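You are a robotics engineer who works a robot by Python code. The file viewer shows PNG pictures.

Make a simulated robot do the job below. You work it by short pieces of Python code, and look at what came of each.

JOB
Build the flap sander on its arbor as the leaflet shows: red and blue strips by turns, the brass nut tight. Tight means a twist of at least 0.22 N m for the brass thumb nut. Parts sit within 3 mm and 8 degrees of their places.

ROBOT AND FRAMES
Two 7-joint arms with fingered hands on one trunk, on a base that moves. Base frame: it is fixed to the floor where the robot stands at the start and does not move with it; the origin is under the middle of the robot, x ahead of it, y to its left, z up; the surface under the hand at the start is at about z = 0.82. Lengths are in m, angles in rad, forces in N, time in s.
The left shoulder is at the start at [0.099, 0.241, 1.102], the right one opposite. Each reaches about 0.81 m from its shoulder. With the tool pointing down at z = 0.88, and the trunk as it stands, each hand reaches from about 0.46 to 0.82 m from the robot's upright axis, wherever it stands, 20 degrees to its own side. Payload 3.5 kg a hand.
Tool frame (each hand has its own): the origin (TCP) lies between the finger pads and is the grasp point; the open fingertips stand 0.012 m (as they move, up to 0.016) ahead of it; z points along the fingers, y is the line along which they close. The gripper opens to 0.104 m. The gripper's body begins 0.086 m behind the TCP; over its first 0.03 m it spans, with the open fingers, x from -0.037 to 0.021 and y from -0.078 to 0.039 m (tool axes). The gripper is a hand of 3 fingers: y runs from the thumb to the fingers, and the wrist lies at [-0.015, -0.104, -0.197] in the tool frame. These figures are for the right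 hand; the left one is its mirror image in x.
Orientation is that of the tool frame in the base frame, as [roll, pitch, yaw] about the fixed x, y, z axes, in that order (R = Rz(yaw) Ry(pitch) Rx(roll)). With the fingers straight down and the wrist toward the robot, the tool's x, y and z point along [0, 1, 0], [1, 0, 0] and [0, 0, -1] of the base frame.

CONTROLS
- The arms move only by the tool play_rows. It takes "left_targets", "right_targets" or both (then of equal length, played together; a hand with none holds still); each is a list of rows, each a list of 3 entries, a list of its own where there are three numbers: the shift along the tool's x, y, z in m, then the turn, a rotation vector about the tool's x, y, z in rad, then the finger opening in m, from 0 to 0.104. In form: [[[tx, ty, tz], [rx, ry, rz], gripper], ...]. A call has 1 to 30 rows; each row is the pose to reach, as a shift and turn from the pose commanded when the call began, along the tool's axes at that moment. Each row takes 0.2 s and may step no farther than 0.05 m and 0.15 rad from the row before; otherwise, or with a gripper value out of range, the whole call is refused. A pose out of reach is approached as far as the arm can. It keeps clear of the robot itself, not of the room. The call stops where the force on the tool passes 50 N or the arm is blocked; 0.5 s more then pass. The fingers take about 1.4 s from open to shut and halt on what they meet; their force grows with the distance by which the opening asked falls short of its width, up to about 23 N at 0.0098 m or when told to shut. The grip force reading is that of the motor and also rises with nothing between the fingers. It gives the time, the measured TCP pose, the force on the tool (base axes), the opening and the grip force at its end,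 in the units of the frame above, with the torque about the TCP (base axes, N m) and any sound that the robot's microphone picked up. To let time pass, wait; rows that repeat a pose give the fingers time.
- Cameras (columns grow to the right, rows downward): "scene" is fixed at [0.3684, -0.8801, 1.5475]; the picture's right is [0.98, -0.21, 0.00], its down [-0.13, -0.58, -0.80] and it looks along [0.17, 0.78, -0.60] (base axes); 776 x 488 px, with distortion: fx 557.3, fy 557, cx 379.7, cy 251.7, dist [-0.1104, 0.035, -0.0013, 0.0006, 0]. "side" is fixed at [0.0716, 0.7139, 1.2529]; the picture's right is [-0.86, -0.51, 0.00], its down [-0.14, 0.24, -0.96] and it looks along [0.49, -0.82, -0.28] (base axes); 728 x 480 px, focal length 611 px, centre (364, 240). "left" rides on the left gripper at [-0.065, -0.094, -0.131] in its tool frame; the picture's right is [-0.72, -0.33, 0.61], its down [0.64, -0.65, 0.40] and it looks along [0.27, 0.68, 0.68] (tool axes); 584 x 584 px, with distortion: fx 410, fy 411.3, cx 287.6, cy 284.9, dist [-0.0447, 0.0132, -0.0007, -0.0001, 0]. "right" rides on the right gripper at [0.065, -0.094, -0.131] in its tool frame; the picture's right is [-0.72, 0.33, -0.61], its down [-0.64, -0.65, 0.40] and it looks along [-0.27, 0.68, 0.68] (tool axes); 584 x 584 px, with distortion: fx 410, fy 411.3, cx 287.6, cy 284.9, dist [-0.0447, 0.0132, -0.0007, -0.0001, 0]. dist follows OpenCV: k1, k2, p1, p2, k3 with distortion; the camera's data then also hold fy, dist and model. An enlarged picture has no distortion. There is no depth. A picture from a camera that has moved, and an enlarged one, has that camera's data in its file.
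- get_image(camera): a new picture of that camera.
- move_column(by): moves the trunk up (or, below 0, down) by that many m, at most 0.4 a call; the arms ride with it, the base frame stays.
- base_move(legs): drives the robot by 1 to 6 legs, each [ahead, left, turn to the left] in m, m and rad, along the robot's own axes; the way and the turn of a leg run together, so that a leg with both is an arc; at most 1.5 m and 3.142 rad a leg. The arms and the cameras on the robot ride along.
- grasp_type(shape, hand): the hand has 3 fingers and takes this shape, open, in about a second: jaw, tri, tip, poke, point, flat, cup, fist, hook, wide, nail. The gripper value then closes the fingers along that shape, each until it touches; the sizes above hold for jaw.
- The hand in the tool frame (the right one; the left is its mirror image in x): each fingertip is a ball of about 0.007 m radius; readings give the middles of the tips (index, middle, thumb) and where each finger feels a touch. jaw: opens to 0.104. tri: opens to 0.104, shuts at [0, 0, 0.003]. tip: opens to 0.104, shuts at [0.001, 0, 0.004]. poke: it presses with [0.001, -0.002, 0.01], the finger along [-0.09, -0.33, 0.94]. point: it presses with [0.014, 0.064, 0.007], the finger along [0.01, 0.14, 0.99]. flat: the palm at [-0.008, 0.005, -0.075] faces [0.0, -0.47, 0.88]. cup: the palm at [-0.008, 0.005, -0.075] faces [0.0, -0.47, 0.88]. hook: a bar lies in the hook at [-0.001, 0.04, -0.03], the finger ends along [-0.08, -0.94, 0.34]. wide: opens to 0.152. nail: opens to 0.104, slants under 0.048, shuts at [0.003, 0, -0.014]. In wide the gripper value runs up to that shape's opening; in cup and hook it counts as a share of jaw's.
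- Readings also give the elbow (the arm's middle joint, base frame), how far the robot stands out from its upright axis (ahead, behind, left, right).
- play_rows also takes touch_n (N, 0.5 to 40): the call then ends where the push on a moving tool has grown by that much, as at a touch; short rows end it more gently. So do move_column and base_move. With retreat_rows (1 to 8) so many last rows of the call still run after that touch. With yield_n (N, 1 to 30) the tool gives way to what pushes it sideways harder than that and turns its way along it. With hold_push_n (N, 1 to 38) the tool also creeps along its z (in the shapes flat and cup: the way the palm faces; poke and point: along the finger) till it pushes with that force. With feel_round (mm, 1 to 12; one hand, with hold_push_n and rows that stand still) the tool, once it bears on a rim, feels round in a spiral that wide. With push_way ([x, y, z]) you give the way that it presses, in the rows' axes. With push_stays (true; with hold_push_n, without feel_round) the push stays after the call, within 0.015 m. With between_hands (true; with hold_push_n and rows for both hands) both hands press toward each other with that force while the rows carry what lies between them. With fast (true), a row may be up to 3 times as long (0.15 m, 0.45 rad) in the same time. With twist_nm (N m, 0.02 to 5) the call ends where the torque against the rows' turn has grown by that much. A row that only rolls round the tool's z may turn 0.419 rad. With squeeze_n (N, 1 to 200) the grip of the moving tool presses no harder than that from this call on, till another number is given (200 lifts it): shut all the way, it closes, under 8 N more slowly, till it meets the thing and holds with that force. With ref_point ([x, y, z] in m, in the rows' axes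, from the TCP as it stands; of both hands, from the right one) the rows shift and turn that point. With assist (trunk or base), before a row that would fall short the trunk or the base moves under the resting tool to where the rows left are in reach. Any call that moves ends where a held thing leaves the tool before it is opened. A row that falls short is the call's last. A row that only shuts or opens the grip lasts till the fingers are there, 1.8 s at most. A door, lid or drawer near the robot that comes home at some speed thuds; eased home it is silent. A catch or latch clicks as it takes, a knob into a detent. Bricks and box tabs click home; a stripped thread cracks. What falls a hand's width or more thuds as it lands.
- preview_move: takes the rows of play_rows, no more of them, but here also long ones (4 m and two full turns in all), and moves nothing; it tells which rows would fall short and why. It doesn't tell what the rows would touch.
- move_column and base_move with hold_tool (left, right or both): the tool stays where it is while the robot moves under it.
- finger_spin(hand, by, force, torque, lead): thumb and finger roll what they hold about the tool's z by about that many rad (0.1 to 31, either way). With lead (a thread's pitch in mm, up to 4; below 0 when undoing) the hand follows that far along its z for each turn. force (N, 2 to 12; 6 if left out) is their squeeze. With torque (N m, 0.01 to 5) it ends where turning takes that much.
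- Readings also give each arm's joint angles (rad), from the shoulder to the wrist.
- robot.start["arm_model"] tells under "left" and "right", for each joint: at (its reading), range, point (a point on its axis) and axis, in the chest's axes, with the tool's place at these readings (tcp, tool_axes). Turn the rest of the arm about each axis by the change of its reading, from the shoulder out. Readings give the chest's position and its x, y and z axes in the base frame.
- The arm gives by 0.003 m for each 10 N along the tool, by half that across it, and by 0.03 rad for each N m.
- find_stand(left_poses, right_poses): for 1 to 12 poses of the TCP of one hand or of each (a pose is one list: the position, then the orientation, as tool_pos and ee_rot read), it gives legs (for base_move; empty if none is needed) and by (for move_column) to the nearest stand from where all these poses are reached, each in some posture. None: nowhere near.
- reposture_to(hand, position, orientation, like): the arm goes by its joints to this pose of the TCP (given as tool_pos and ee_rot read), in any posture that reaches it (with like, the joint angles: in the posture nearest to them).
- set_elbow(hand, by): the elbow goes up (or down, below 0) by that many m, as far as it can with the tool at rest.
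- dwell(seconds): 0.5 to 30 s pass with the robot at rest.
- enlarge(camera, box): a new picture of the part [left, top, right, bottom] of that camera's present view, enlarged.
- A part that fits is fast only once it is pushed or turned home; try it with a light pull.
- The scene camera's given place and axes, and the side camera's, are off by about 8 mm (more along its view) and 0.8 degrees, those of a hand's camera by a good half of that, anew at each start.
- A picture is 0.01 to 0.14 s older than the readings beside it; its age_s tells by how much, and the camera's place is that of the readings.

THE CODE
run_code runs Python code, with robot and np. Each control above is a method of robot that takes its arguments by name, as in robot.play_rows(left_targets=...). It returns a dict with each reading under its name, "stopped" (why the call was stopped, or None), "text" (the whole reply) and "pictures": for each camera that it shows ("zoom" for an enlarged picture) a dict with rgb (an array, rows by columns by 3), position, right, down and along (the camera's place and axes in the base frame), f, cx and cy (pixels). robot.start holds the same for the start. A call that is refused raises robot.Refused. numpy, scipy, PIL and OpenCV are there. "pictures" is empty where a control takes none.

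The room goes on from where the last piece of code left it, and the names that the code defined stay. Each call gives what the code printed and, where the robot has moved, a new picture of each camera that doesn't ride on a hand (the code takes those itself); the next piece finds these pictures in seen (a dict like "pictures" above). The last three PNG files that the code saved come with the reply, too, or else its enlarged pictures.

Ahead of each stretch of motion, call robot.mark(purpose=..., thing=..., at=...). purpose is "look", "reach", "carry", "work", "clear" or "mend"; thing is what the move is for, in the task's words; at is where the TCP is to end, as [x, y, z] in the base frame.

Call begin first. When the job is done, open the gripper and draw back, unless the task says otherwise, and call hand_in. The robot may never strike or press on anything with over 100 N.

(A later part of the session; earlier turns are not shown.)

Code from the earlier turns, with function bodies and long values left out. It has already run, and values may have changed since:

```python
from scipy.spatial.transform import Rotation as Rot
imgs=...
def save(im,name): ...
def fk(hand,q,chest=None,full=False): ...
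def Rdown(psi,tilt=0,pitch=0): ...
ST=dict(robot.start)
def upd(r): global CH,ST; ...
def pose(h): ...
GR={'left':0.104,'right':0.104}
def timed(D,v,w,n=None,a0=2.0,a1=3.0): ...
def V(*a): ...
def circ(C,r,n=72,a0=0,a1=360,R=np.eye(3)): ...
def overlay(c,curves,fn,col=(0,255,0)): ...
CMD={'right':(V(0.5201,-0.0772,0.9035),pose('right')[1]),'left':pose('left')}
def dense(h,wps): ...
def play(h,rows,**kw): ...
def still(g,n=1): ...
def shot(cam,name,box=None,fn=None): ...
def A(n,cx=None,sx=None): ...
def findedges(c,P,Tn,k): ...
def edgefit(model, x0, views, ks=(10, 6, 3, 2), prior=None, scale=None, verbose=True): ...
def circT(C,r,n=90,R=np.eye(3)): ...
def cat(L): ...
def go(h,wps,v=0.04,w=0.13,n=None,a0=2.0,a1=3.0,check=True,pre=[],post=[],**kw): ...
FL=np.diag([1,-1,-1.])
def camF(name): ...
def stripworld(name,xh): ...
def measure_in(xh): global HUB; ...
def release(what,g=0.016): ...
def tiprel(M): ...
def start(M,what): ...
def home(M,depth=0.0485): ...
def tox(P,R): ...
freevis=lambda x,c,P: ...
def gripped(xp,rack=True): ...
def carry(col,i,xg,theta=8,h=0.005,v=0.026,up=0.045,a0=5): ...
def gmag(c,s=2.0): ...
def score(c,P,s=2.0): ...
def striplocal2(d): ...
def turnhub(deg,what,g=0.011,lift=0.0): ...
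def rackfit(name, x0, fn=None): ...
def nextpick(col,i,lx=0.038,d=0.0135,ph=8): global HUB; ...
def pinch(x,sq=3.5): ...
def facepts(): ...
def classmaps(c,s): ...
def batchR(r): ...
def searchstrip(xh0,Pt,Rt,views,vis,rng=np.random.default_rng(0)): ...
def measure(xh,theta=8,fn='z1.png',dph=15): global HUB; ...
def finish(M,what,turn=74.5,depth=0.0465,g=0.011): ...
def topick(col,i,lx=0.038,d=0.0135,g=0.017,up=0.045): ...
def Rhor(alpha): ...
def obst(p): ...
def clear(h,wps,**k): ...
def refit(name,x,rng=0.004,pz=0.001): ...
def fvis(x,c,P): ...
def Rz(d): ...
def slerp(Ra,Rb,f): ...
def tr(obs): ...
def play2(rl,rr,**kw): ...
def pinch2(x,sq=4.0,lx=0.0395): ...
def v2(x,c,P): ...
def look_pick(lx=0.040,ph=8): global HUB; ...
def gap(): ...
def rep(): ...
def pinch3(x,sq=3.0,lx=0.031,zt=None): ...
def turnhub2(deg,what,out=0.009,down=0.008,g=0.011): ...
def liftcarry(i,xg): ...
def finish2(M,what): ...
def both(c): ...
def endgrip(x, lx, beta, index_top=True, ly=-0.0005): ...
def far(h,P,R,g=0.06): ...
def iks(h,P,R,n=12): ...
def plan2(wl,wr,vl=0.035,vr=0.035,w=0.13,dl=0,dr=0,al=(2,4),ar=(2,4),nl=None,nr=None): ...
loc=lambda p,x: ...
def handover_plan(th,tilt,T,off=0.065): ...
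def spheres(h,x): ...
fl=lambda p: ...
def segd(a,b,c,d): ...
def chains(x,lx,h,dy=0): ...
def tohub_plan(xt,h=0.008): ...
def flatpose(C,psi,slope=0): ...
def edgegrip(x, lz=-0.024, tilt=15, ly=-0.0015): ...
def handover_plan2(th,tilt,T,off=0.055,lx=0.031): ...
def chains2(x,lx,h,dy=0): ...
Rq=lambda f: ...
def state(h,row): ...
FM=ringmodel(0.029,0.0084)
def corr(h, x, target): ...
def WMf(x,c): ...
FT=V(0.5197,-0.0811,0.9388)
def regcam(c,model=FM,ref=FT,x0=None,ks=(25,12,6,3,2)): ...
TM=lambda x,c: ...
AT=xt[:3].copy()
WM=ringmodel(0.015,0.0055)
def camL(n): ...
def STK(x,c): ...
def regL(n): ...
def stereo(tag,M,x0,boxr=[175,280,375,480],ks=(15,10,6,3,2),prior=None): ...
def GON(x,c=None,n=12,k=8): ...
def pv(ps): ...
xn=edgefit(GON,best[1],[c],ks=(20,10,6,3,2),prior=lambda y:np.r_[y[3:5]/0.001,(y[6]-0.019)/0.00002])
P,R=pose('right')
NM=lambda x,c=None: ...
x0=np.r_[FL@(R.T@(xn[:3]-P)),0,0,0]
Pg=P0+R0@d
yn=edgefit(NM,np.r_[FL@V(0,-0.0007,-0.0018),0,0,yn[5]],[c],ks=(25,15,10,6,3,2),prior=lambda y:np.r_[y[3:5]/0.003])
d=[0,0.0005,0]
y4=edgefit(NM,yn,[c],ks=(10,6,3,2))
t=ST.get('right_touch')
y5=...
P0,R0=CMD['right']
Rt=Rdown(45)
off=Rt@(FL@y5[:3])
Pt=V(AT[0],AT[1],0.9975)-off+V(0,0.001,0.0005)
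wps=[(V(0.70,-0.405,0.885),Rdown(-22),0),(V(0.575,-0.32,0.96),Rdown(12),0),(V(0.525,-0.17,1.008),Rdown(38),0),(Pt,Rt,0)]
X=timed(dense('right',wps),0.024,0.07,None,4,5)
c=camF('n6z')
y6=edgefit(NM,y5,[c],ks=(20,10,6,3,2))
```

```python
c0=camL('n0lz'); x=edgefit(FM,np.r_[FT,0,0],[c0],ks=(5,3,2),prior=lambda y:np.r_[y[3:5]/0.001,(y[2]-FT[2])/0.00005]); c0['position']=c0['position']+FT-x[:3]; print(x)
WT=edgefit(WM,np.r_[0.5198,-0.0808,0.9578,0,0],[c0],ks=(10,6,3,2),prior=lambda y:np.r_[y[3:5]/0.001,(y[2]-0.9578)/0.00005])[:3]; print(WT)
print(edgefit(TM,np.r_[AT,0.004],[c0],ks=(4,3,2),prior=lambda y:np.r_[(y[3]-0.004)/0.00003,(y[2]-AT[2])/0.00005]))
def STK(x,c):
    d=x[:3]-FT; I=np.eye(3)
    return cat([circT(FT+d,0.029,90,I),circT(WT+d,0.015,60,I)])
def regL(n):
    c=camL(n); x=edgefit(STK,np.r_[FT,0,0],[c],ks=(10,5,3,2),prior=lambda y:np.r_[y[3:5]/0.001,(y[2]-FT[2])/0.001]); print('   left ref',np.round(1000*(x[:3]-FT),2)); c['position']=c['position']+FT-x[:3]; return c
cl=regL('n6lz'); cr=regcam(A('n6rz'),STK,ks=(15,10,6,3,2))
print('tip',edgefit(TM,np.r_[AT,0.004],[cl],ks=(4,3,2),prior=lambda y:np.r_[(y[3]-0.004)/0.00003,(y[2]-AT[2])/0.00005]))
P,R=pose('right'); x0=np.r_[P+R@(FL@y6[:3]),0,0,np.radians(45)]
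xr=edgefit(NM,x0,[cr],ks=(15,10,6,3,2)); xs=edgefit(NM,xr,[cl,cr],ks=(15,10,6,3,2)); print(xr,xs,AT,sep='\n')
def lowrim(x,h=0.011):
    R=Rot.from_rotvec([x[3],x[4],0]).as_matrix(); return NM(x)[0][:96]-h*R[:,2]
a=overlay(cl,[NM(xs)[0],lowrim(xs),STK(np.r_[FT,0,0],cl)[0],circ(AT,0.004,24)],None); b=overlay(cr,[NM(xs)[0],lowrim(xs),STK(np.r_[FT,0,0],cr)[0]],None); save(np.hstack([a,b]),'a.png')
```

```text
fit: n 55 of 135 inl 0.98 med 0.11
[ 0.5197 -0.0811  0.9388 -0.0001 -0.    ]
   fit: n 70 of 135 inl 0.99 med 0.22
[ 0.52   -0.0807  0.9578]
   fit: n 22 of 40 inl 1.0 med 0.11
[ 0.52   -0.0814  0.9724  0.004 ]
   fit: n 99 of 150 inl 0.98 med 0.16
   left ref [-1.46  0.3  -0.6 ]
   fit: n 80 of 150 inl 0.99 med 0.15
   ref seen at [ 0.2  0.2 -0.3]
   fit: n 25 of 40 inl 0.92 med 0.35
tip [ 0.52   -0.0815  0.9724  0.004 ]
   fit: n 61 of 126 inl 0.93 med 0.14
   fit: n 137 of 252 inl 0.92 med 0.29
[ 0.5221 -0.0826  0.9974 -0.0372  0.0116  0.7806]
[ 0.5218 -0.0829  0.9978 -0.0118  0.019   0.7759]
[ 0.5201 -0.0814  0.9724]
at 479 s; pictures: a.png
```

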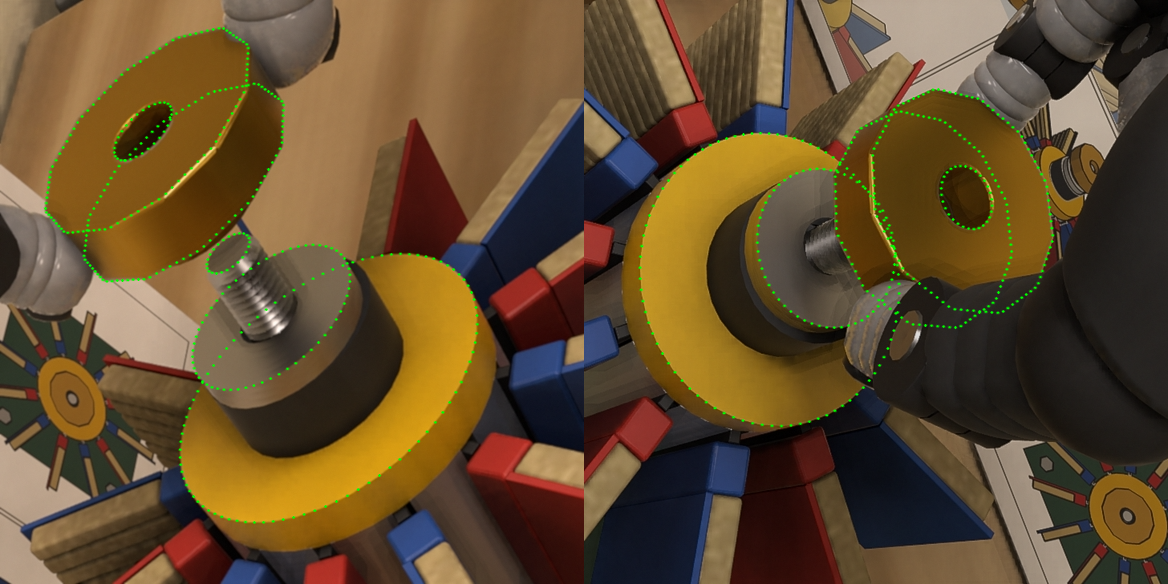

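```python
P0,R0=CMD['right']; xh=xs.copy(); xh[3:5]*=0.6
Pn,Rn=corr('right',xh,V(0.5201,-0.0813,0.9905)); print(Pn)
robot.mark(purpose='carry',thing='brass thumb nut',at=[float(a) for a in Pn-V(0,0,0.004)])
r=go('right',[(Pn+V(0,0,0.003),Rn,0),(Pn,Rn,0)],v=0.004,w=0.015,a0=1.5,a1=2)
def NM2(x,c):
    # top outline and hole, plus the lower rim's edges that face the camera
    P,T=NM(x); R=Rot.from_rotvec([x[3],x[4],0]).as_matrix(); L=P[:96]-0.0108*R[:,2]
    v=c['position'][:2]-xs[:2]; a=np.arctan2(v[1],v[0]); k=int(np.round((a-xs[5])/(np.pi/6)))-1
    idx=np.concatenate([np.arange(8)+8*((k+j)%12) for j in(-2,-1,0,1,2)])
    return np.vstack([P,L[idx]]),np.vstack([T,T[idx]])
xs,cl,cr=stereo('n7',NM2,np.r_[0.5201,-0.0813,0.9905,0,0,xs[5]],boxr=[150,285,370,505])
```

```text
[ 0.5186 -0.0793  0.9882]
right t 480.0 P [ 0.519  -0.0805  0.987 ] psi 45.10 z [ 0.0054  0.0068 -1.    ] F [-0.2, -0.6, -0.7] M [-0.02, -0.02, -0.01] w 0.0316 gf 6.5 stop: None
   read-cmd mm [ 0.4 -1.2 -1.2] mrad [-0.3  6.   1.8] sound []
   fit: n 88 of 150 inl 1.0 med 0.17
   left ref [-1.16  0.41 -0.54]
   fit: n 68 of 150 inl 0.99 med 0.16
   ref seen at [ 0.2  0.7 -1.1]
   fit: n 164 of 332 inl 0.88 med 0.25
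[ 0.5203 -0.0804  0.9902 -0.0081 -0.0082  0.7757] off tip mm [ 0.19  1.06 17.74]
at 480 s; pictures: scene, side, a.png
```

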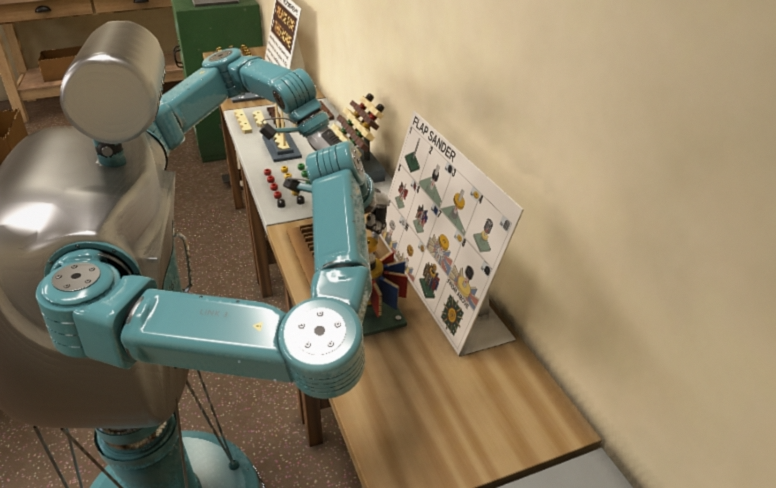

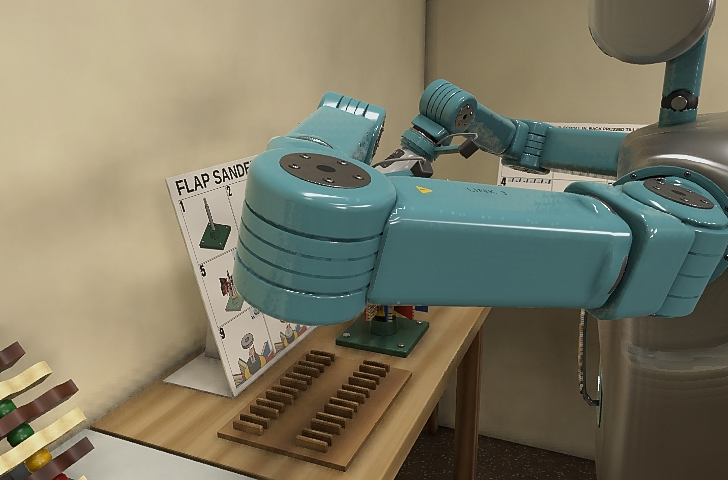

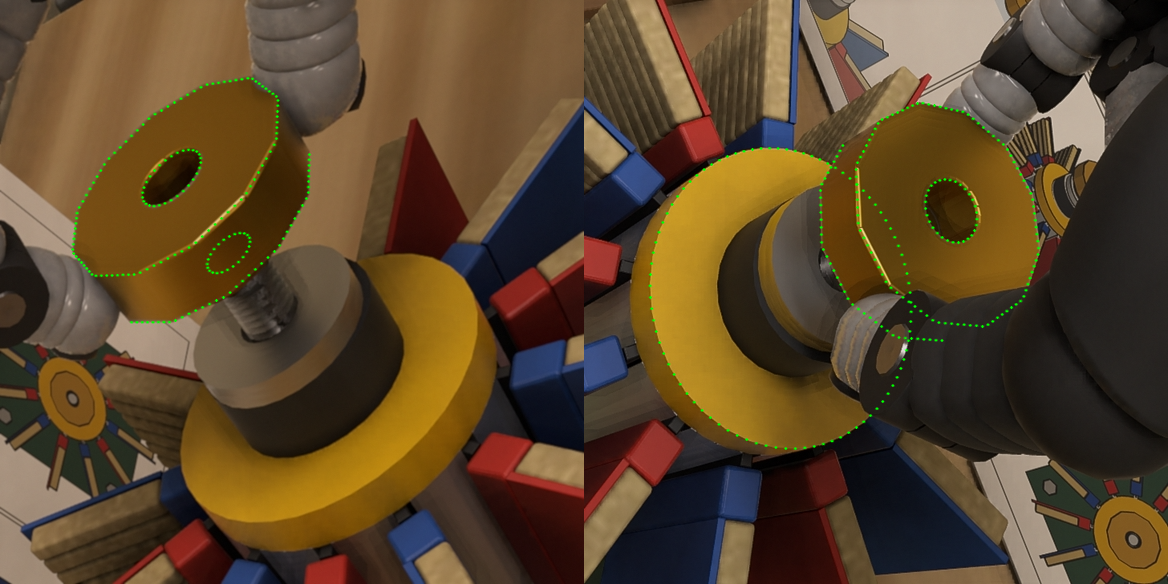

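```python
P0,R0=CMD['right']; sh=V(-0.0004,-0.0008,0)
rows=[[(R0.T@(sh+V(0,0,-z))).tolist(),[0,0,0],0.0] for z in (0.0003,0.001,0.002,0.003,0.004,0.005,0.006,0.007,0.008,0.009,0.010,0.011,0.012)]
r=play('right',rows,touch_n=3); print(ST['right_fingertips'],ST.get('right_touch'))
xs,cl,cr=stereo('n8',NM2,np.r_[0.5201,-0.0813,0.9902+pose('right')[0][2]-0.9875,0,0,xs[5]],boxr=[155,280,375,500])
```

```text
right t 482.9 P [ 0.5189 -0.0819  0.9772] psi 45.10 z [ 0.0054  0.0068 -1.    ] F [1.0, -0.5, 1.9] M [0.04, 0.04, 0.03] w 0.0317 gf 6.0 stop: None
   read-cmd mm [ 0.7 -1.8  1. ] mrad [-0.3  6.   1.8] sound []
[[0.0002, 0.023, 0.0038], [-0.0093, -0.0036, -0.0583], [-0.0005, -0.0238, 0.0032]] [[0.0005, 0.0192, 0.0035], None, [-0.0007, -0.018, 0.0028]]
   fit: n 73 of 150 inl 0.99 med 0.15
   left ref [-1.48  0.41 -0.53]
   fit: n 66 of 150 inl 1.0 med 0.13
   ref seen at [-0.5  0.2 -0.1]
   fit: n 189 of 332 inl 0.91 med 0.28
[ 0.5201 -0.0814  0.9806  0.0203  0.0115  0.7831] off tip mm [-0.01  0.03  8.21]
at 483 s; pictures: scene, side, a.png
```

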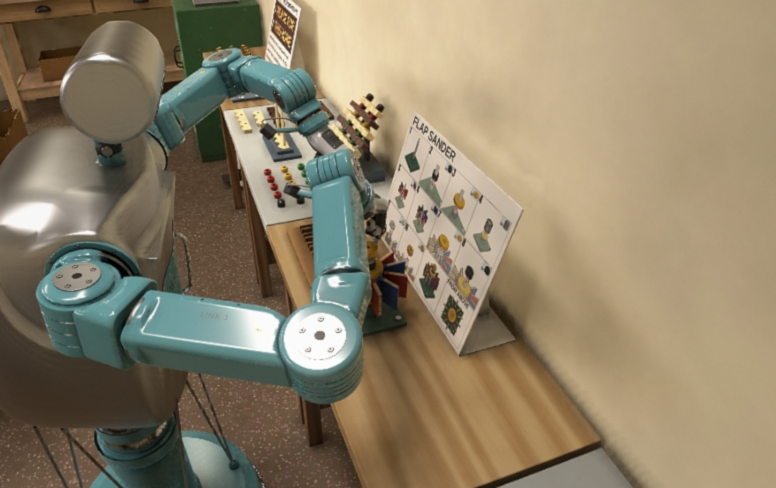

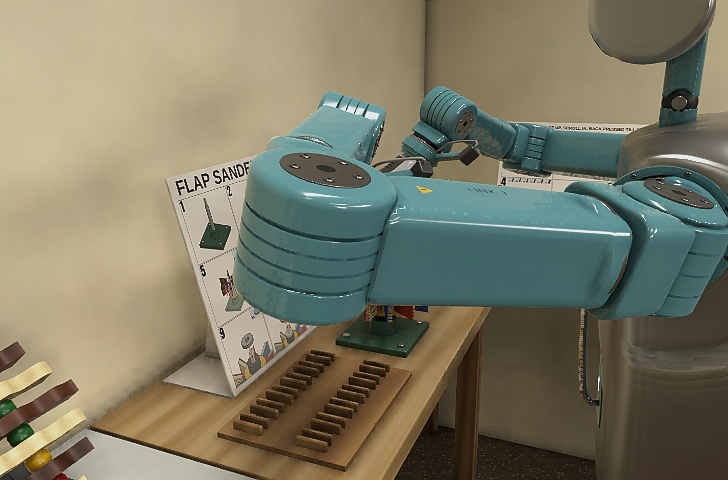

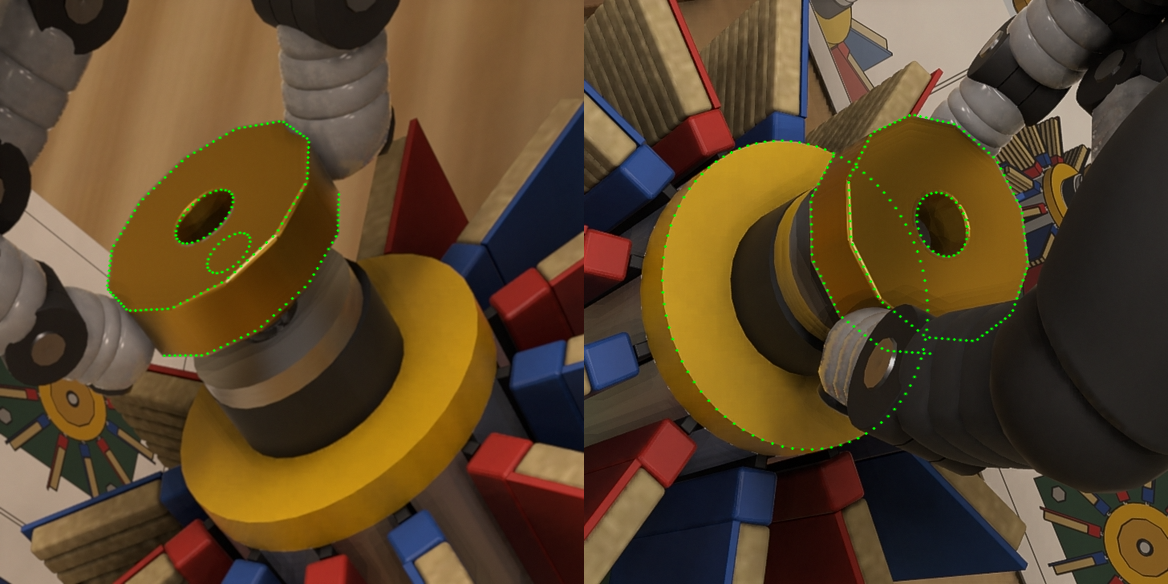

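```python
robot.mark(purpose='work',thing='brass thumb nut',at=[float(a) for a in pose('right')[0]])
r=upd(robot.finger_spin(hand='right',by=6.3,force=6,torque=0.15)); print(r['text']); print({k:v for k,v in r.items() if k not in('text','pictures') and not k.startswith('left') and not k.startswith('right')})
shot('right','n9rz',box=[155,280,375,500]); shot('left','n9lz',box=[300,25,460,185]); save(np.hstack([imgs['n9lz'][1]['rgb'],imgs['n9rz'][1]['rgb']]),'a.png')
```

```text
time_s: 503.4
left_tool_pos: [0.4911, 0.0858, 0.9864]
left_ee_rot: [-3.137, -0.001, 0.838]
left_wrist_force: [-0.5, -0.2, 0.0]
left_moment: [0.02, 0.0, 0.0]
left_width: 0.066
left_gripper_force: 0.0
left_shape: jaw
left_fingertips: [[-0.0057, 0.0397, 0.0035], [0.011, 0.0402, 0.0037], [0.0002, -0.0408, 0.0026]]
left_joint angles: [2.061, 1.019, -1.576, 2.194, 1.515, -1.098, 0.513]
left_elbow: [0.2939, 0.4129, 1.1495]
right_tool_pos: [0.5191, -0.0802, 0.9758]
right_ee_rot: [3.133, -0.001, 2.358]
right_wrist_force: [0.3, -0.4, 0.8]
right_moment: [-0.01, 0.0, 0.0]
right_width: 0.0389
right_gripper_force: 0.1
right_shape: tip
right_fingertips: [[0.005, 0.0274, 0.0039], [-0.0087, -0.003, -0.0502], [-0.0061, -0.0269, 0.0034]]
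right_joint angles: [1.707, 0.482, -1.23, 1.957, 1.213, -1.356, 0.658]
right_elbow: [0.3983, -0.4253, 1.0866]
trunk travel left (down, up): [-0.202, 0.552]
robot x, y, heading: [0.0187, -0.0686, -0.004]
stands out: [0.543, 0.24, 0.543, 0.423]
chest position: [0.0994, -0.0704, 1.1054]
chest axes: [[0.9753, -0.0016, -0.2208], [0.0016, 1.0, 0.0], [0.2208, -0.0004, 0.9753]]
fingers rolled: 6.266
strokes: 10
{'stopped': None, 'time_s': 503.4, 'trunk travel left (down, up)': [-0.202, 0.552], 'robot x, y, heading': [0.0187, -0.0686, -0.004], 'stands out': [0.543, 0.24, 0.543, 0.423], 'chest position': [0.0994, -0.0704, 1.1054], 'chest axes': [[0.9753, -0.0016, -0.2208], [0.0016, 1.0, 0.0], [0.2208, -0.0004, 0.9753]], 'fingers rolled': 6.266, 'strokes': 10}
at 503 s; pictures: scene, side, a.png
```

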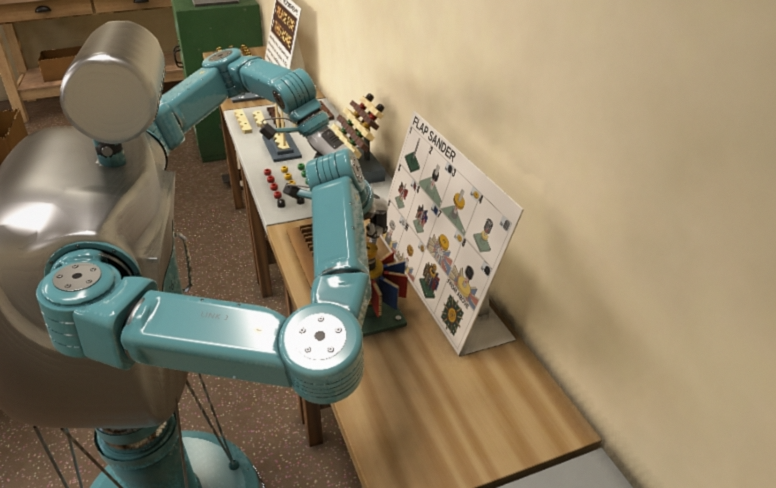

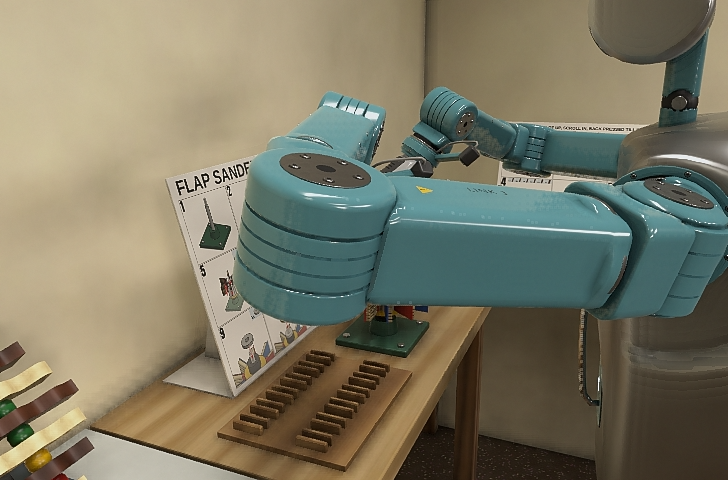

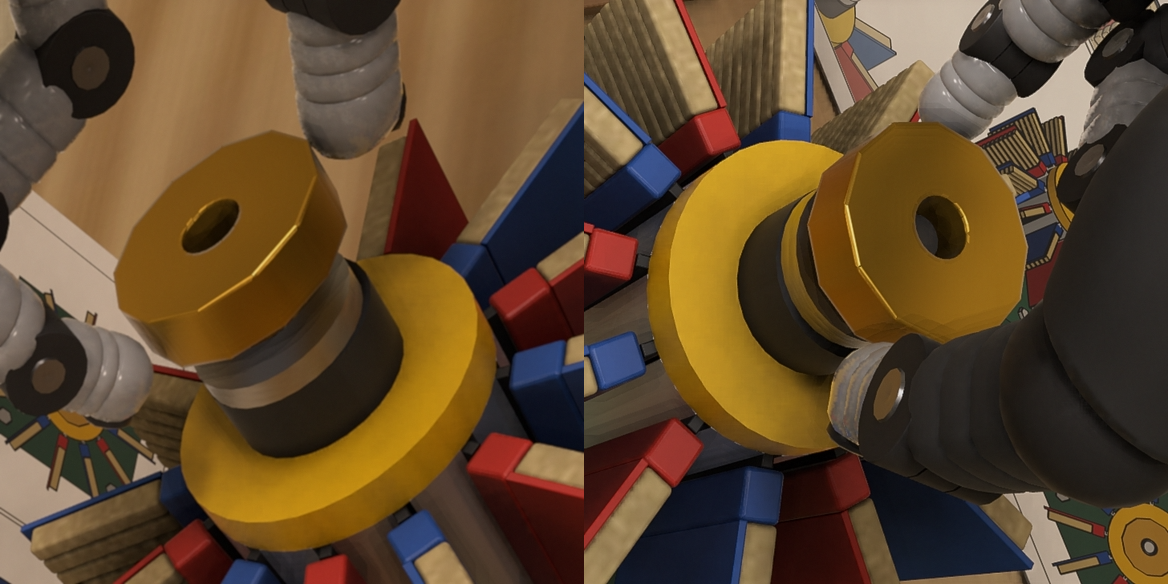

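```python
def nutfit(tag,z,new=True,boxr=[155,280,375,500]):
    global xs
    if new: shot('right',tag+'rz',box=boxr); shot('left',tag+'lz',box=[300,25,460,185])
    cl=regL(tag+'lz'); cr=regcam(A(tag+'rz'),STK,ks=(12,6,3,2)); out=[]
    for ph in range(0,30,5):
        xs=np.r_[0.5201,-0.0814,z,0,0,np.radians(ph)]
        x=edgefit(NM2,xs,[cl,cr],ks=(10,6,3,2),verbose=False)
        sc=sum(findedges(c,*NM2(x,c),2)[2].sum() for c in(cl,cr)); out.append((sc,x,xs.copy()))
    sc,x,xs=max(out,key=lambda o:o[0])
    a=overlay(cl,[NM2(x,cl)[0]],None); b=overlay(cr,[NM2(x,cr)[0]],None); save(np.hstack([a,b]),'a.png')
    P,R=pose('right'); print('nut top',np.round(x[:3],5),'tilt deg',np.round(np.degrees(x[3:5]),2),'phase',round(np.degrees(x[5])%30,1),'in tool',np.round(1000*R.T@(x[:3]-P),1),[round(o[0]) for o in out])
    return x,cl,cr
x9,cl,cr=nutfit('n9',0.979,new=False)
```

```text
fit: n 75 of 150 inl 1.0 med 0.17
   left ref [-1.49  0.48 -0.43]
   fit: n 69 of 150 inl 0.97 med 0.14
   ref seen at [0.4 1.2 0.1]
nut top [ 0.5201 -0.0814  0.9783] tilt deg [-0.05  0.37] phase 25.5 in tool [-1.5 -0.1 -2.5] [184, 138, 137, 132, 153, 175]
at 503 s; pictures: a.png
```

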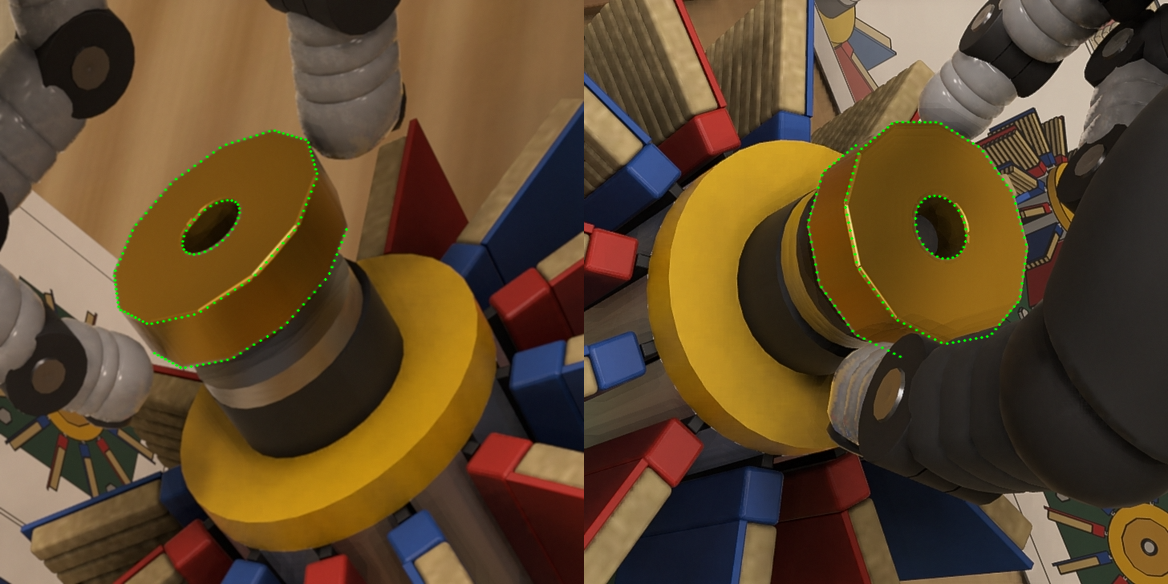

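```python
robot.mark(purpose='work',thing='brass thumb nut',at=[float(a) for a in pose('right')[0]-V(0,0,0.004)])
r=upd(robot.finger_spin(hand='right',by=20,force=8,torque=0.3,lead=1.5)); print('\n'.join(l for l in r['text'].split('\n') if not l.startswith('left'))); print(r['stopped'])
x10,cl,cr=nutfit('n10',0.975)
shot('left','n10l',fn='b.png');
```

```text
time_s: 586.2
right_tool_pos: [0.5129, -0.0707, 0.9708]
right_ee_rot: [3.139, 0.013, -0.259]
right_wrist_force: [0.6, -0.3, 0.0]
right_mean force: [-1.01, 1.19, 0.16]
right_moment: [0.03, 0.01, 0.0]
right_width: 0.0639
right_gripper_force: 0.0
right_shape: tip
right_fingertips: [[0.0003, 0.0386, 0.0039], [-0.0084, -0.0045, -0.0477], [-0.0002, -0.039, 0.0036]]
right_joint angles: [2.183, -0.286, -2.007, 0.969, 2.077, -2.012, 2.911]
right_elbow: [0.3815, -0.2025, 1.2049]
trunk travel left (down, up): [-0.201, 0.553]
robot x, y, heading: [0.0187, -0.0686, -0.004]
stands out: [0.605, 0.24, 0.543, 0.306]
chest position: [0.0976, -0.07, 1.1105]
chest axes: [[0.9765, -0.0016, -0.2157], [0.0016, 1.0, 0.0], [0.2157, -0.0003, 0.9765]]
fingers rolled: 18.134
strokes: 25
None
   fit: n 69 of 150 inl 0.99 med 0.14
   left ref [-1.44  0.38 -0.69]
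   fit: n 69 of 150 inl 1.0 med 0.14
   ref seen at [-0.5 -0.1 -0.5]
nut top [ 0.52   -0.0814  0.9744] tilt deg [ 0.37 -0.36] phase 21.6 in tool [ 9.6  8.5 -3.7] [143, 100, 120, 151, 152, 163]
at 586 s; pictures: scene, side, a.png, b.png
```

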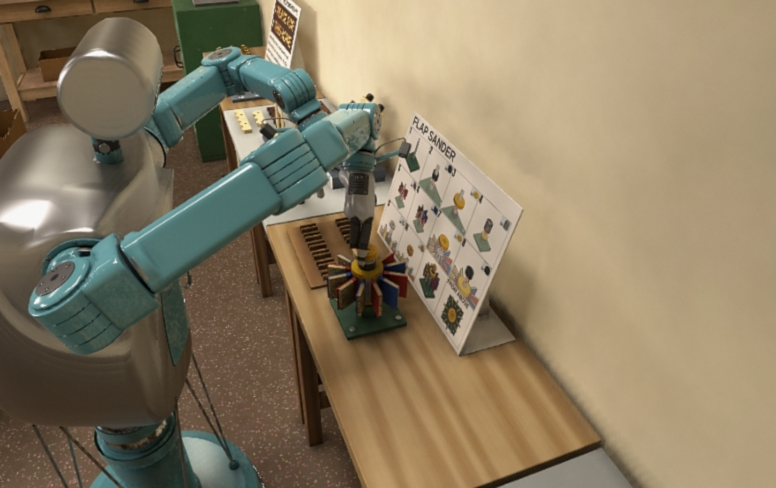

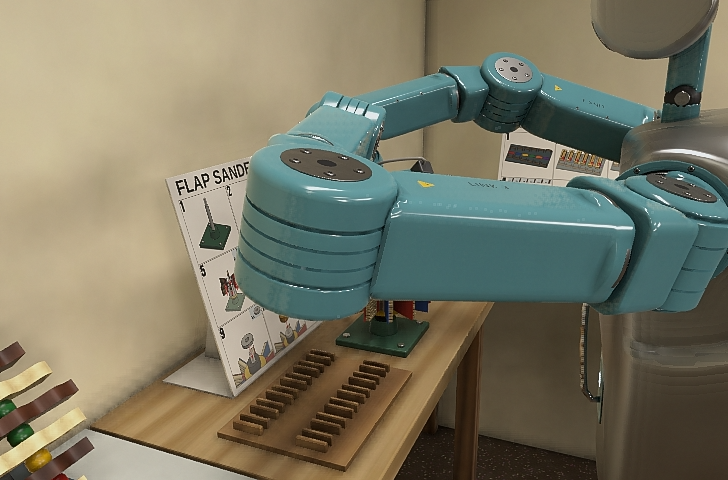

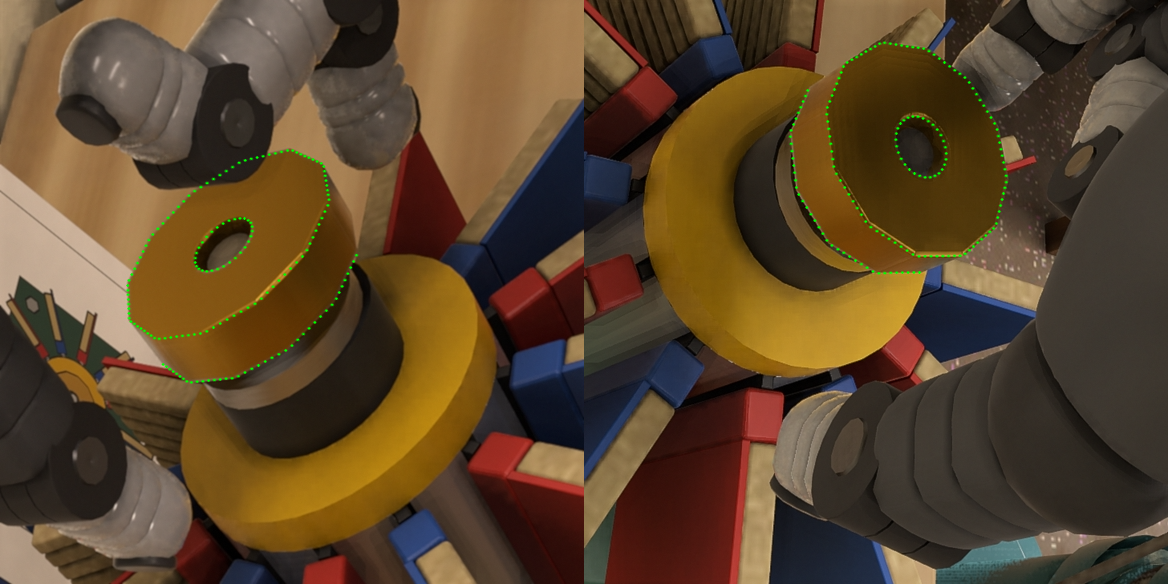

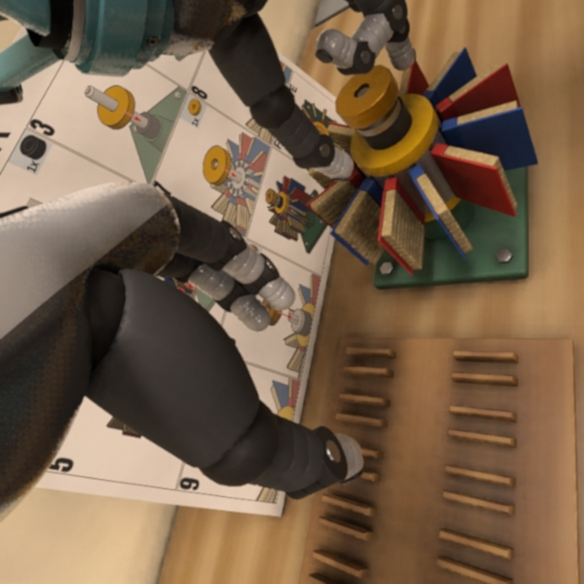

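```python
print(r['text']); print([k for k in r.keys()])
a=shot('scene','s586')['rgb'].astype(int); b=imgs['s400'][1]['rgb'].astype(int)
save(np.clip(np.abs(a-b)*3,0,255).astype(np.uint8),'a.png')
shot('scene','s586z',box=[250,70,490,350],fn='b.png'); shot('right','r586',fn='c.png');
```

```text
time_s: 586.2
left_tool_pos: [0.4911, 0.0858, 0.9863]
left_ee_rot: [-3.137, -0.001, 0.838]
left_wrist_force: [0.7, 0.0, 0.7]
left_mean force: [0.04, 0.01, 0.08]
left_moment: [0.04, -0.02, 0.03]
left_width: 0.066
left_gripper_force: 0.1
left_shape: jaw
left_fingertips: [[-0.0057, 0.0397, 0.0035], [0.011, 0.0402, 0.0037], [0.0002, -0.0408, 0.0026]]
left_joint angles: [2.047, 1.019, -1.585, 2.19, 1.501, -1.086, 0.513]
left_elbow: [0.2925, 0.4142, 1.1527]
right_tool_pos: [0.5129, -0.0707, 0.9708]
right_ee_rot: [3.139, 0.013, -0.259]
right_wrist_force: [0.6, -0.3, 0.0]
right_mean force: [-1.01, 1.19, 0.16]
right_moment: [0.03, 0.01, 0.0]
right_width: 0.0639
right_gripper_force: 0.0
right_shape: tip
right_fingertips: [[0.0003, 0.0386, 0.0039], [-0.0084, -0.0045, -0.0477], [-0.0002, -0.039, 0.0036]]
right_joint angles: [2.183, -0.286, -2.007, 0.969, 2.077, -2.012, 2.911]
right_elbow: [0.3815, -0.2025, 1.2049]
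trunk travel left (down, up): [-0.201, 0.553]
robot x, y, heading: [0.0187, -0.0686, -0.004]
stands out: [0.605, 0.24, 0.543, 0.306]
chest position: [0.0976, -0.07, 1.1105]
chest axes: [[0.9765, -0.0016, -0.2157], [0.0016, 1.0, 0.0], [0.2157, -0.0003, 0.9765]]
fingers rolled: 18.134
strokes: 25
['stopped', 'text', 'time_s', 'left_tool_pos', 'left_ee_rot', 'left_wrist_force', 'left_mean force', 'left_moment', 'left_width', 'left_gripper_force', 'left_shape', 'left_fingertips', 'left_joint angles', 'left_elbow', 'right_tool_pos', 'right_ee_rot', 'right_wrist_force', 'right_mean force', 'right_moment', 'right_width', 'right_gripper_force', 'right_shape', 'right_fingertips', 'right_joint angles', 'right_elbow', 'trunk travel left (down, up)', 'robot x, y, heading', 'stands out', 'chest position', 'chest axes', 'fingers rolled', 'strokes', 'pictures']
at 586 s; pictures: a.png, b.png, c.png
```

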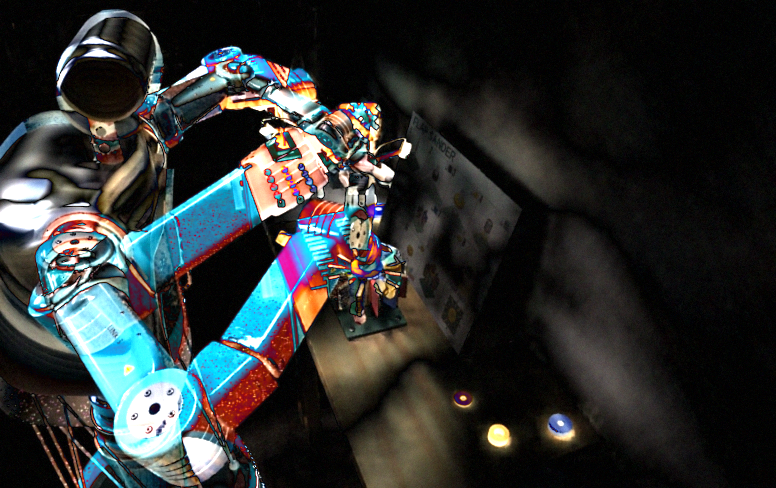

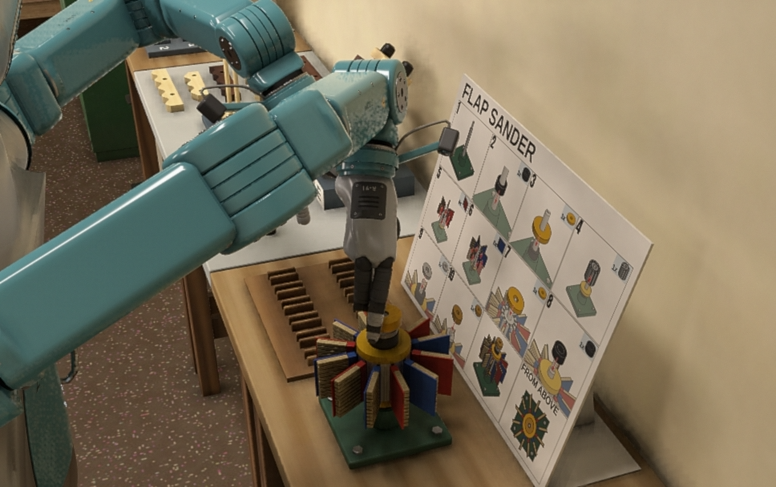

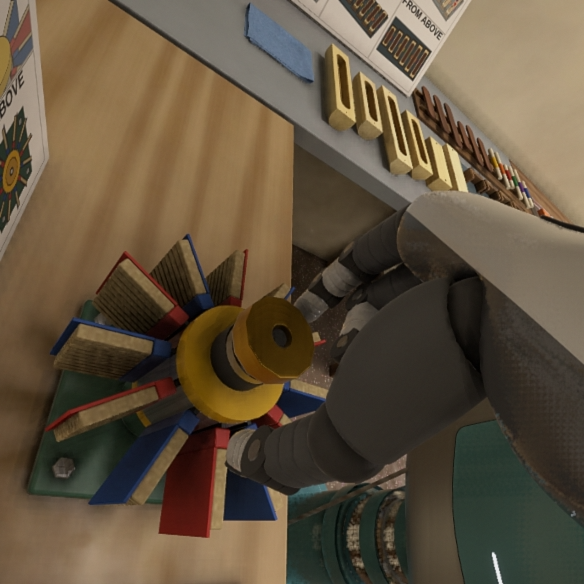

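```python
print(robot.preview_move(right_targets=[[[0,0,0],[0,0,0],0.064]])['text'])
P,R=pose('right'); print(P,R)
print(robot.preview_move(right_targets=[[[0.001*k,0.001*k,0],[0,0,-0.14*k],0.064] for k in range(1,19)])['text'])
print(robot.preview_move(right_targets=[[[0.0,0.0,0],[0,0,-0.14*k],0.064] for k in range(1,19)])['text'])
print(fk('right',np.array(ST['right_joint angles'])))
```

```text
every row is in reach
right fingertips at the last pose, as now bent (base frame): [[0.503, -0.108, 0.966], [0.506, -0.064, 1.018], [0.523, -0.032, 0.967]]
[ 0.5129 -0.0707  0.9708] [[ 0.9666 -0.2561 -0.0132]
 [-0.2561 -0.9667  0.0008]
 [-0.013   0.0026 -0.9999]]
every row is in reach
right fingertips at the last pose, as now bent (base frame): [[0.556, -0.067, 0.966], [0.529, -0.102, 1.018], [0.495, -0.117, 0.967]]
every row is in reach
right fingertips at the last pose, as now bent (base frame): [[0.543, -0.045, 0.966], [0.516, -0.08, 1.018], [0.483, -0.095, 0.968]]
(array([ 0.5124, -0.069 ,  0.969 ]), array([[ 0.9668, -0.2551, -0.0139],
       [-0.2551, -0.9669,  0.0015],
       [-0.0138,  0.0021, -0.9999]]))
at 586 s; pictures: scene, side
```

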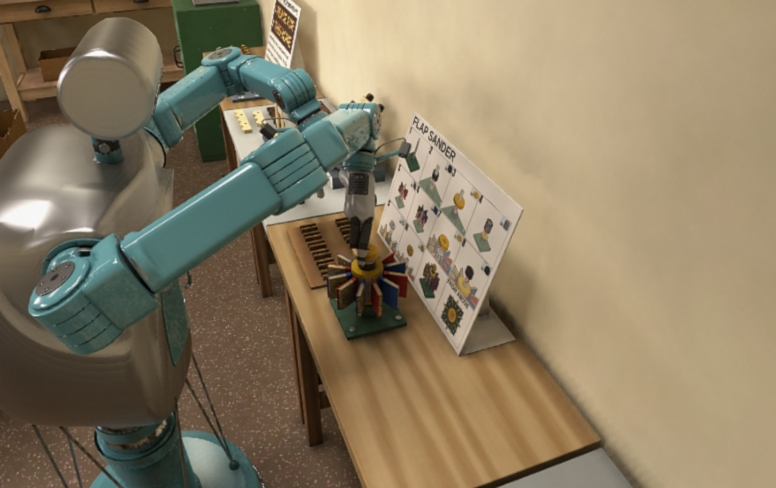

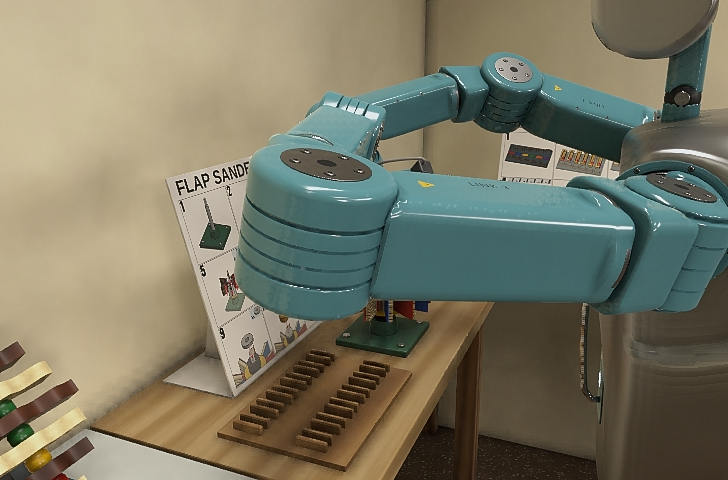

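```python
P,R=pose('right'); CMD['right']=(P,R); GR['right']=0.064
Pc=V(0.5200,-0.0814,0.9726)+V(-0.0005,-0.0001,0); Rg=Rdown(51.6)
wps=[(Pc*0.8+P*0.2,Rdown(-75),0.064),(Pc,Rdown(-30),0.064),(Pc,Rdown(15),0.06),(Pc,Rg,0.048)]
X=timed(dense('right',wps),0.02,0.135,None,3,3); print(len(X)); clear('right',wps)
g=[]
for x in X:
    R_=R@Rot.from_rotvec(x[3:6]).as_matrix()
    g.append(min(np.linalg.norm((x[:3]+s*R_[:,1]*(x[6]/2+0.007)-V(0.5195,-0.0815,0))[:2])-0.026 for s in(1,-1)))
print(np.round(1000*np.array(g),1))
robot.mark(purpose='mend',thing='brass thumb nut',at=[float(a) for a in Pc])
r=go('right',wps,v=0.02,w=0.135,a0=3,a1=3); print(ST['right_fingertips'],ST.get('right_touch'),ST['right_joint angles'])
x11,cl,cr=nutfit('n11',0.9744)
```

```text
24
   clearance {'wheel': (np.float64(0.051), 'fingers'), 'arbor': (np.float64(0.018), 'fingers'), 'leaflet': (np.float64(0.079), 'cam'), 'table': (np.float64(0.16), 'fingers')}
[ 5.6  5.6  6.   7.   8.2  9.5 10.6 11.5 11.9 12.2 12.4 12.5 12.4 12.2 11.8 11.3 10.6  9.8  8.9  7.9  6.8  5.8  5.2  5. ]
right t 591.5 P [ 0.5193 -0.0802  0.9718] psi 51.58 z [ 0.0043  0.0038 -1.    ] F [-0.1, -0.8, -0.4] M [0.0, -0.02, -0.01] w 0.0475 gf 0.0 stop: None
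   read-cmd mm [-0.2  1.3 -0.8] mrad [ 3.8 -4.3 -0.4] sound []
[[0.0002, 0.0309, 0.0037], [-0.0098, -0.0043, -0.047], [0.0002, -0.0321, 0.0023]] None [2.122, 0.525, -1.751, 1.92, 1.492, -0.895, 0.59]
   fit: n 75 of 150 inl 0.95 med 0.15
   left ref [-1.49  0.58 -0.5 ]
   fit: n 46 of 150 inl 0.93 med 0.34
   ref seen at [-0.6  0.7  0.7]
nut top [ 0.5199 -0.0813  0.9743] tilt deg [0.01 0.69] phase 20.0 in tool [-1.2 -0.5 -2.5] [129, 115, 136, 152, 150, 150]
at 592 s; pictures: scene, side, a.png
```

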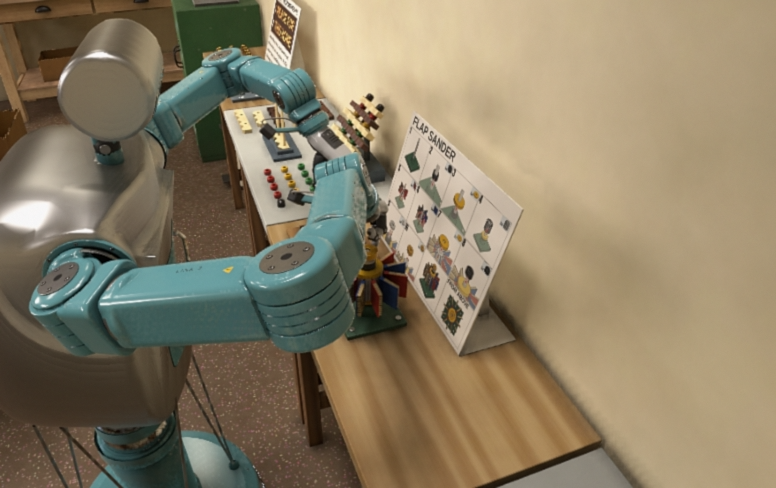

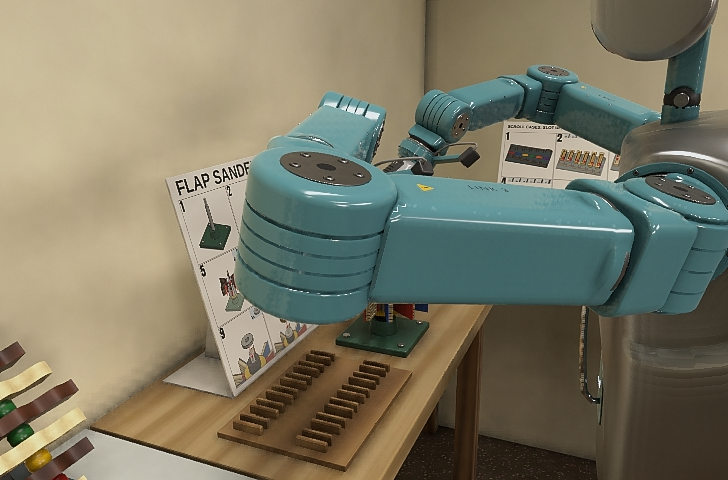

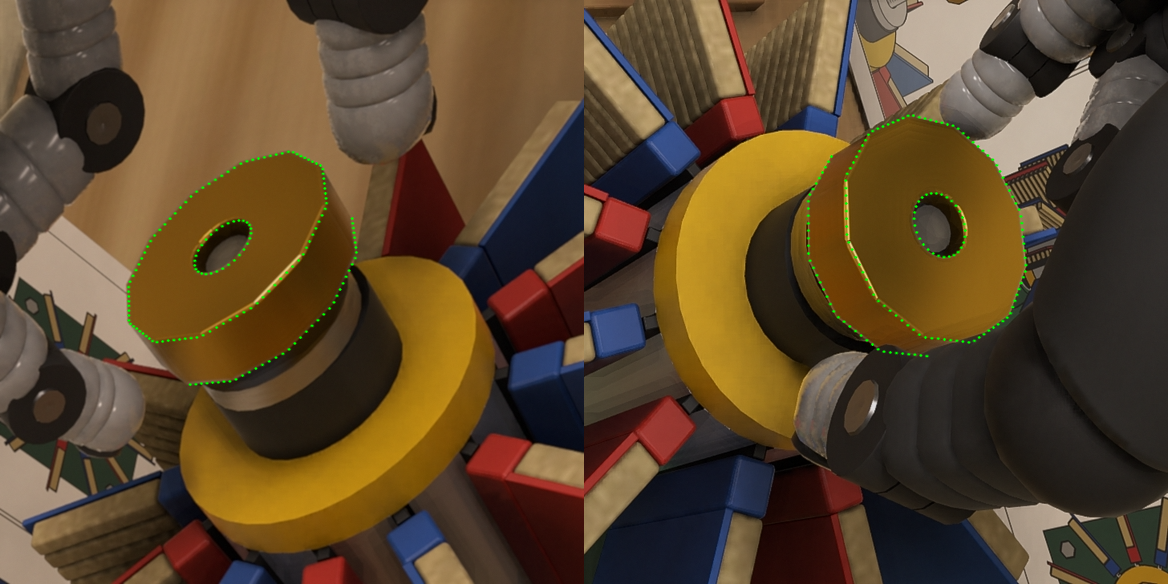

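```python
robot.mark(purpose='work',thing='brass thumb nut',at=[float(a) for a in Pc])
r=play('right',still(0.0,4),squeeze_n=20); print(ST['right_fingertips'],ST.get('right_touch'))
r=play('right',[[[0,0,0],[0,0,0.02*k],0.0] for k in range(1,26)],twist_nm=0.28); print('\n'.join(l for l in r['text'].split('\n') if not l.startswith('left')))
x12,cl,cr=nutfit('n12',0.9744)
```

```text
right t 593.6 P [ 0.5195 -0.0802  0.9714] psi 51.58 z [ 0.003   0.0022 -1.    ] F [0.2, -1.4, 0.4] M [0.04, 0.0, 0.02] w 0.0298 gf 20.0 stop: None
   read-cmd mm [-0.   1.3 -1.2] mrad [ 2.2 -3.  -0.4] sound []
[[-0.0003, 0.0221, 0.0041], [-0.0086, -0.0024, -0.0566], [-0.0001, -0.0234, 0.0027]] [[0.0007, 0.0183, 0.0036], None, [0.0, -0.0176, 0.0036]]
right t 597.8 P [ 0.5198 -0.0803  0.9716] psi 40.23 z [ 0.0032 -0.0013 -1.    ] F [-0.5, -2.1, 1.3] M [0.0, 0.01, 0.33] w 0.029 gf 20.1 stop: stopped in row 11 (right hand): the torque grew by the amount asked; the commanded pose is now the measured one
   read-cmd mm [0. 0. 0.] mrad [0. 0. 0.] sound []
time_s: 597.8
right_tool_pos: [0.5198, -0.0803, 0.9716]
right_ee_rot: [3.14, 0.003, 2.273]
right_wrist_force: [-0.5, -2.1, 1.3]
right_moment: [0.0, 0.01, 0.33]
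right_width: 0.029
right_gripper_force: 20.1
right_shape: tip
right_fingertips: [[0.0023, 0.0222, 0.0039], [-0.0095, -0.0031, -0.0593], [-0.0001, -0.0234, 0.0027]]
right_touch: [[0.0012, 0.0183, 0.0042], -, [-0.0001, -0.0182, 0.0034]]
right_joint angles: [2.152, 0.496, -1.768, 1.965, 1.361, -0.974, 0.899]
right_elbow: [0.3807, -0.4305, 1.1976]
right joints allow a turn about the tool's z of: [2.793, -2.618]
trunk travel left (down, up): [-0.204, 0.551]
robot x, y, heading: [0.0187, -0.0686, -0.004]
stands out: [0.546, 0.24, 0.543, 0.422]
chest position: [0.0992, -0.0701, 1.11]
chest axes: [[0.976, -0.0016, -0.2177], [0.0017, 1.0, 0.0002], [0.2177, -0.0005, 0.976]]
stopped in row 11 (right hand): the torque grew by the amount asked; the commanded pose is now the measured one
   fit: n 65 of 150 inl 1.0 med 0.12
   left ref [-1.45  0.48 -0.6 ]
   fit: n 56 of 150 inl 0.93 med 0.17
   ref seen at [-0.3  0.6 -0.4]
nut top [ 0.5201 -0.0813  0.9743] tilt deg [0.25 0.37] phase 18.4 in tool [-1.  -0.5 -2.7] [115, 115, 127, 147, 150, 149]
at 598 s; pictures: scene, side, a.png
```

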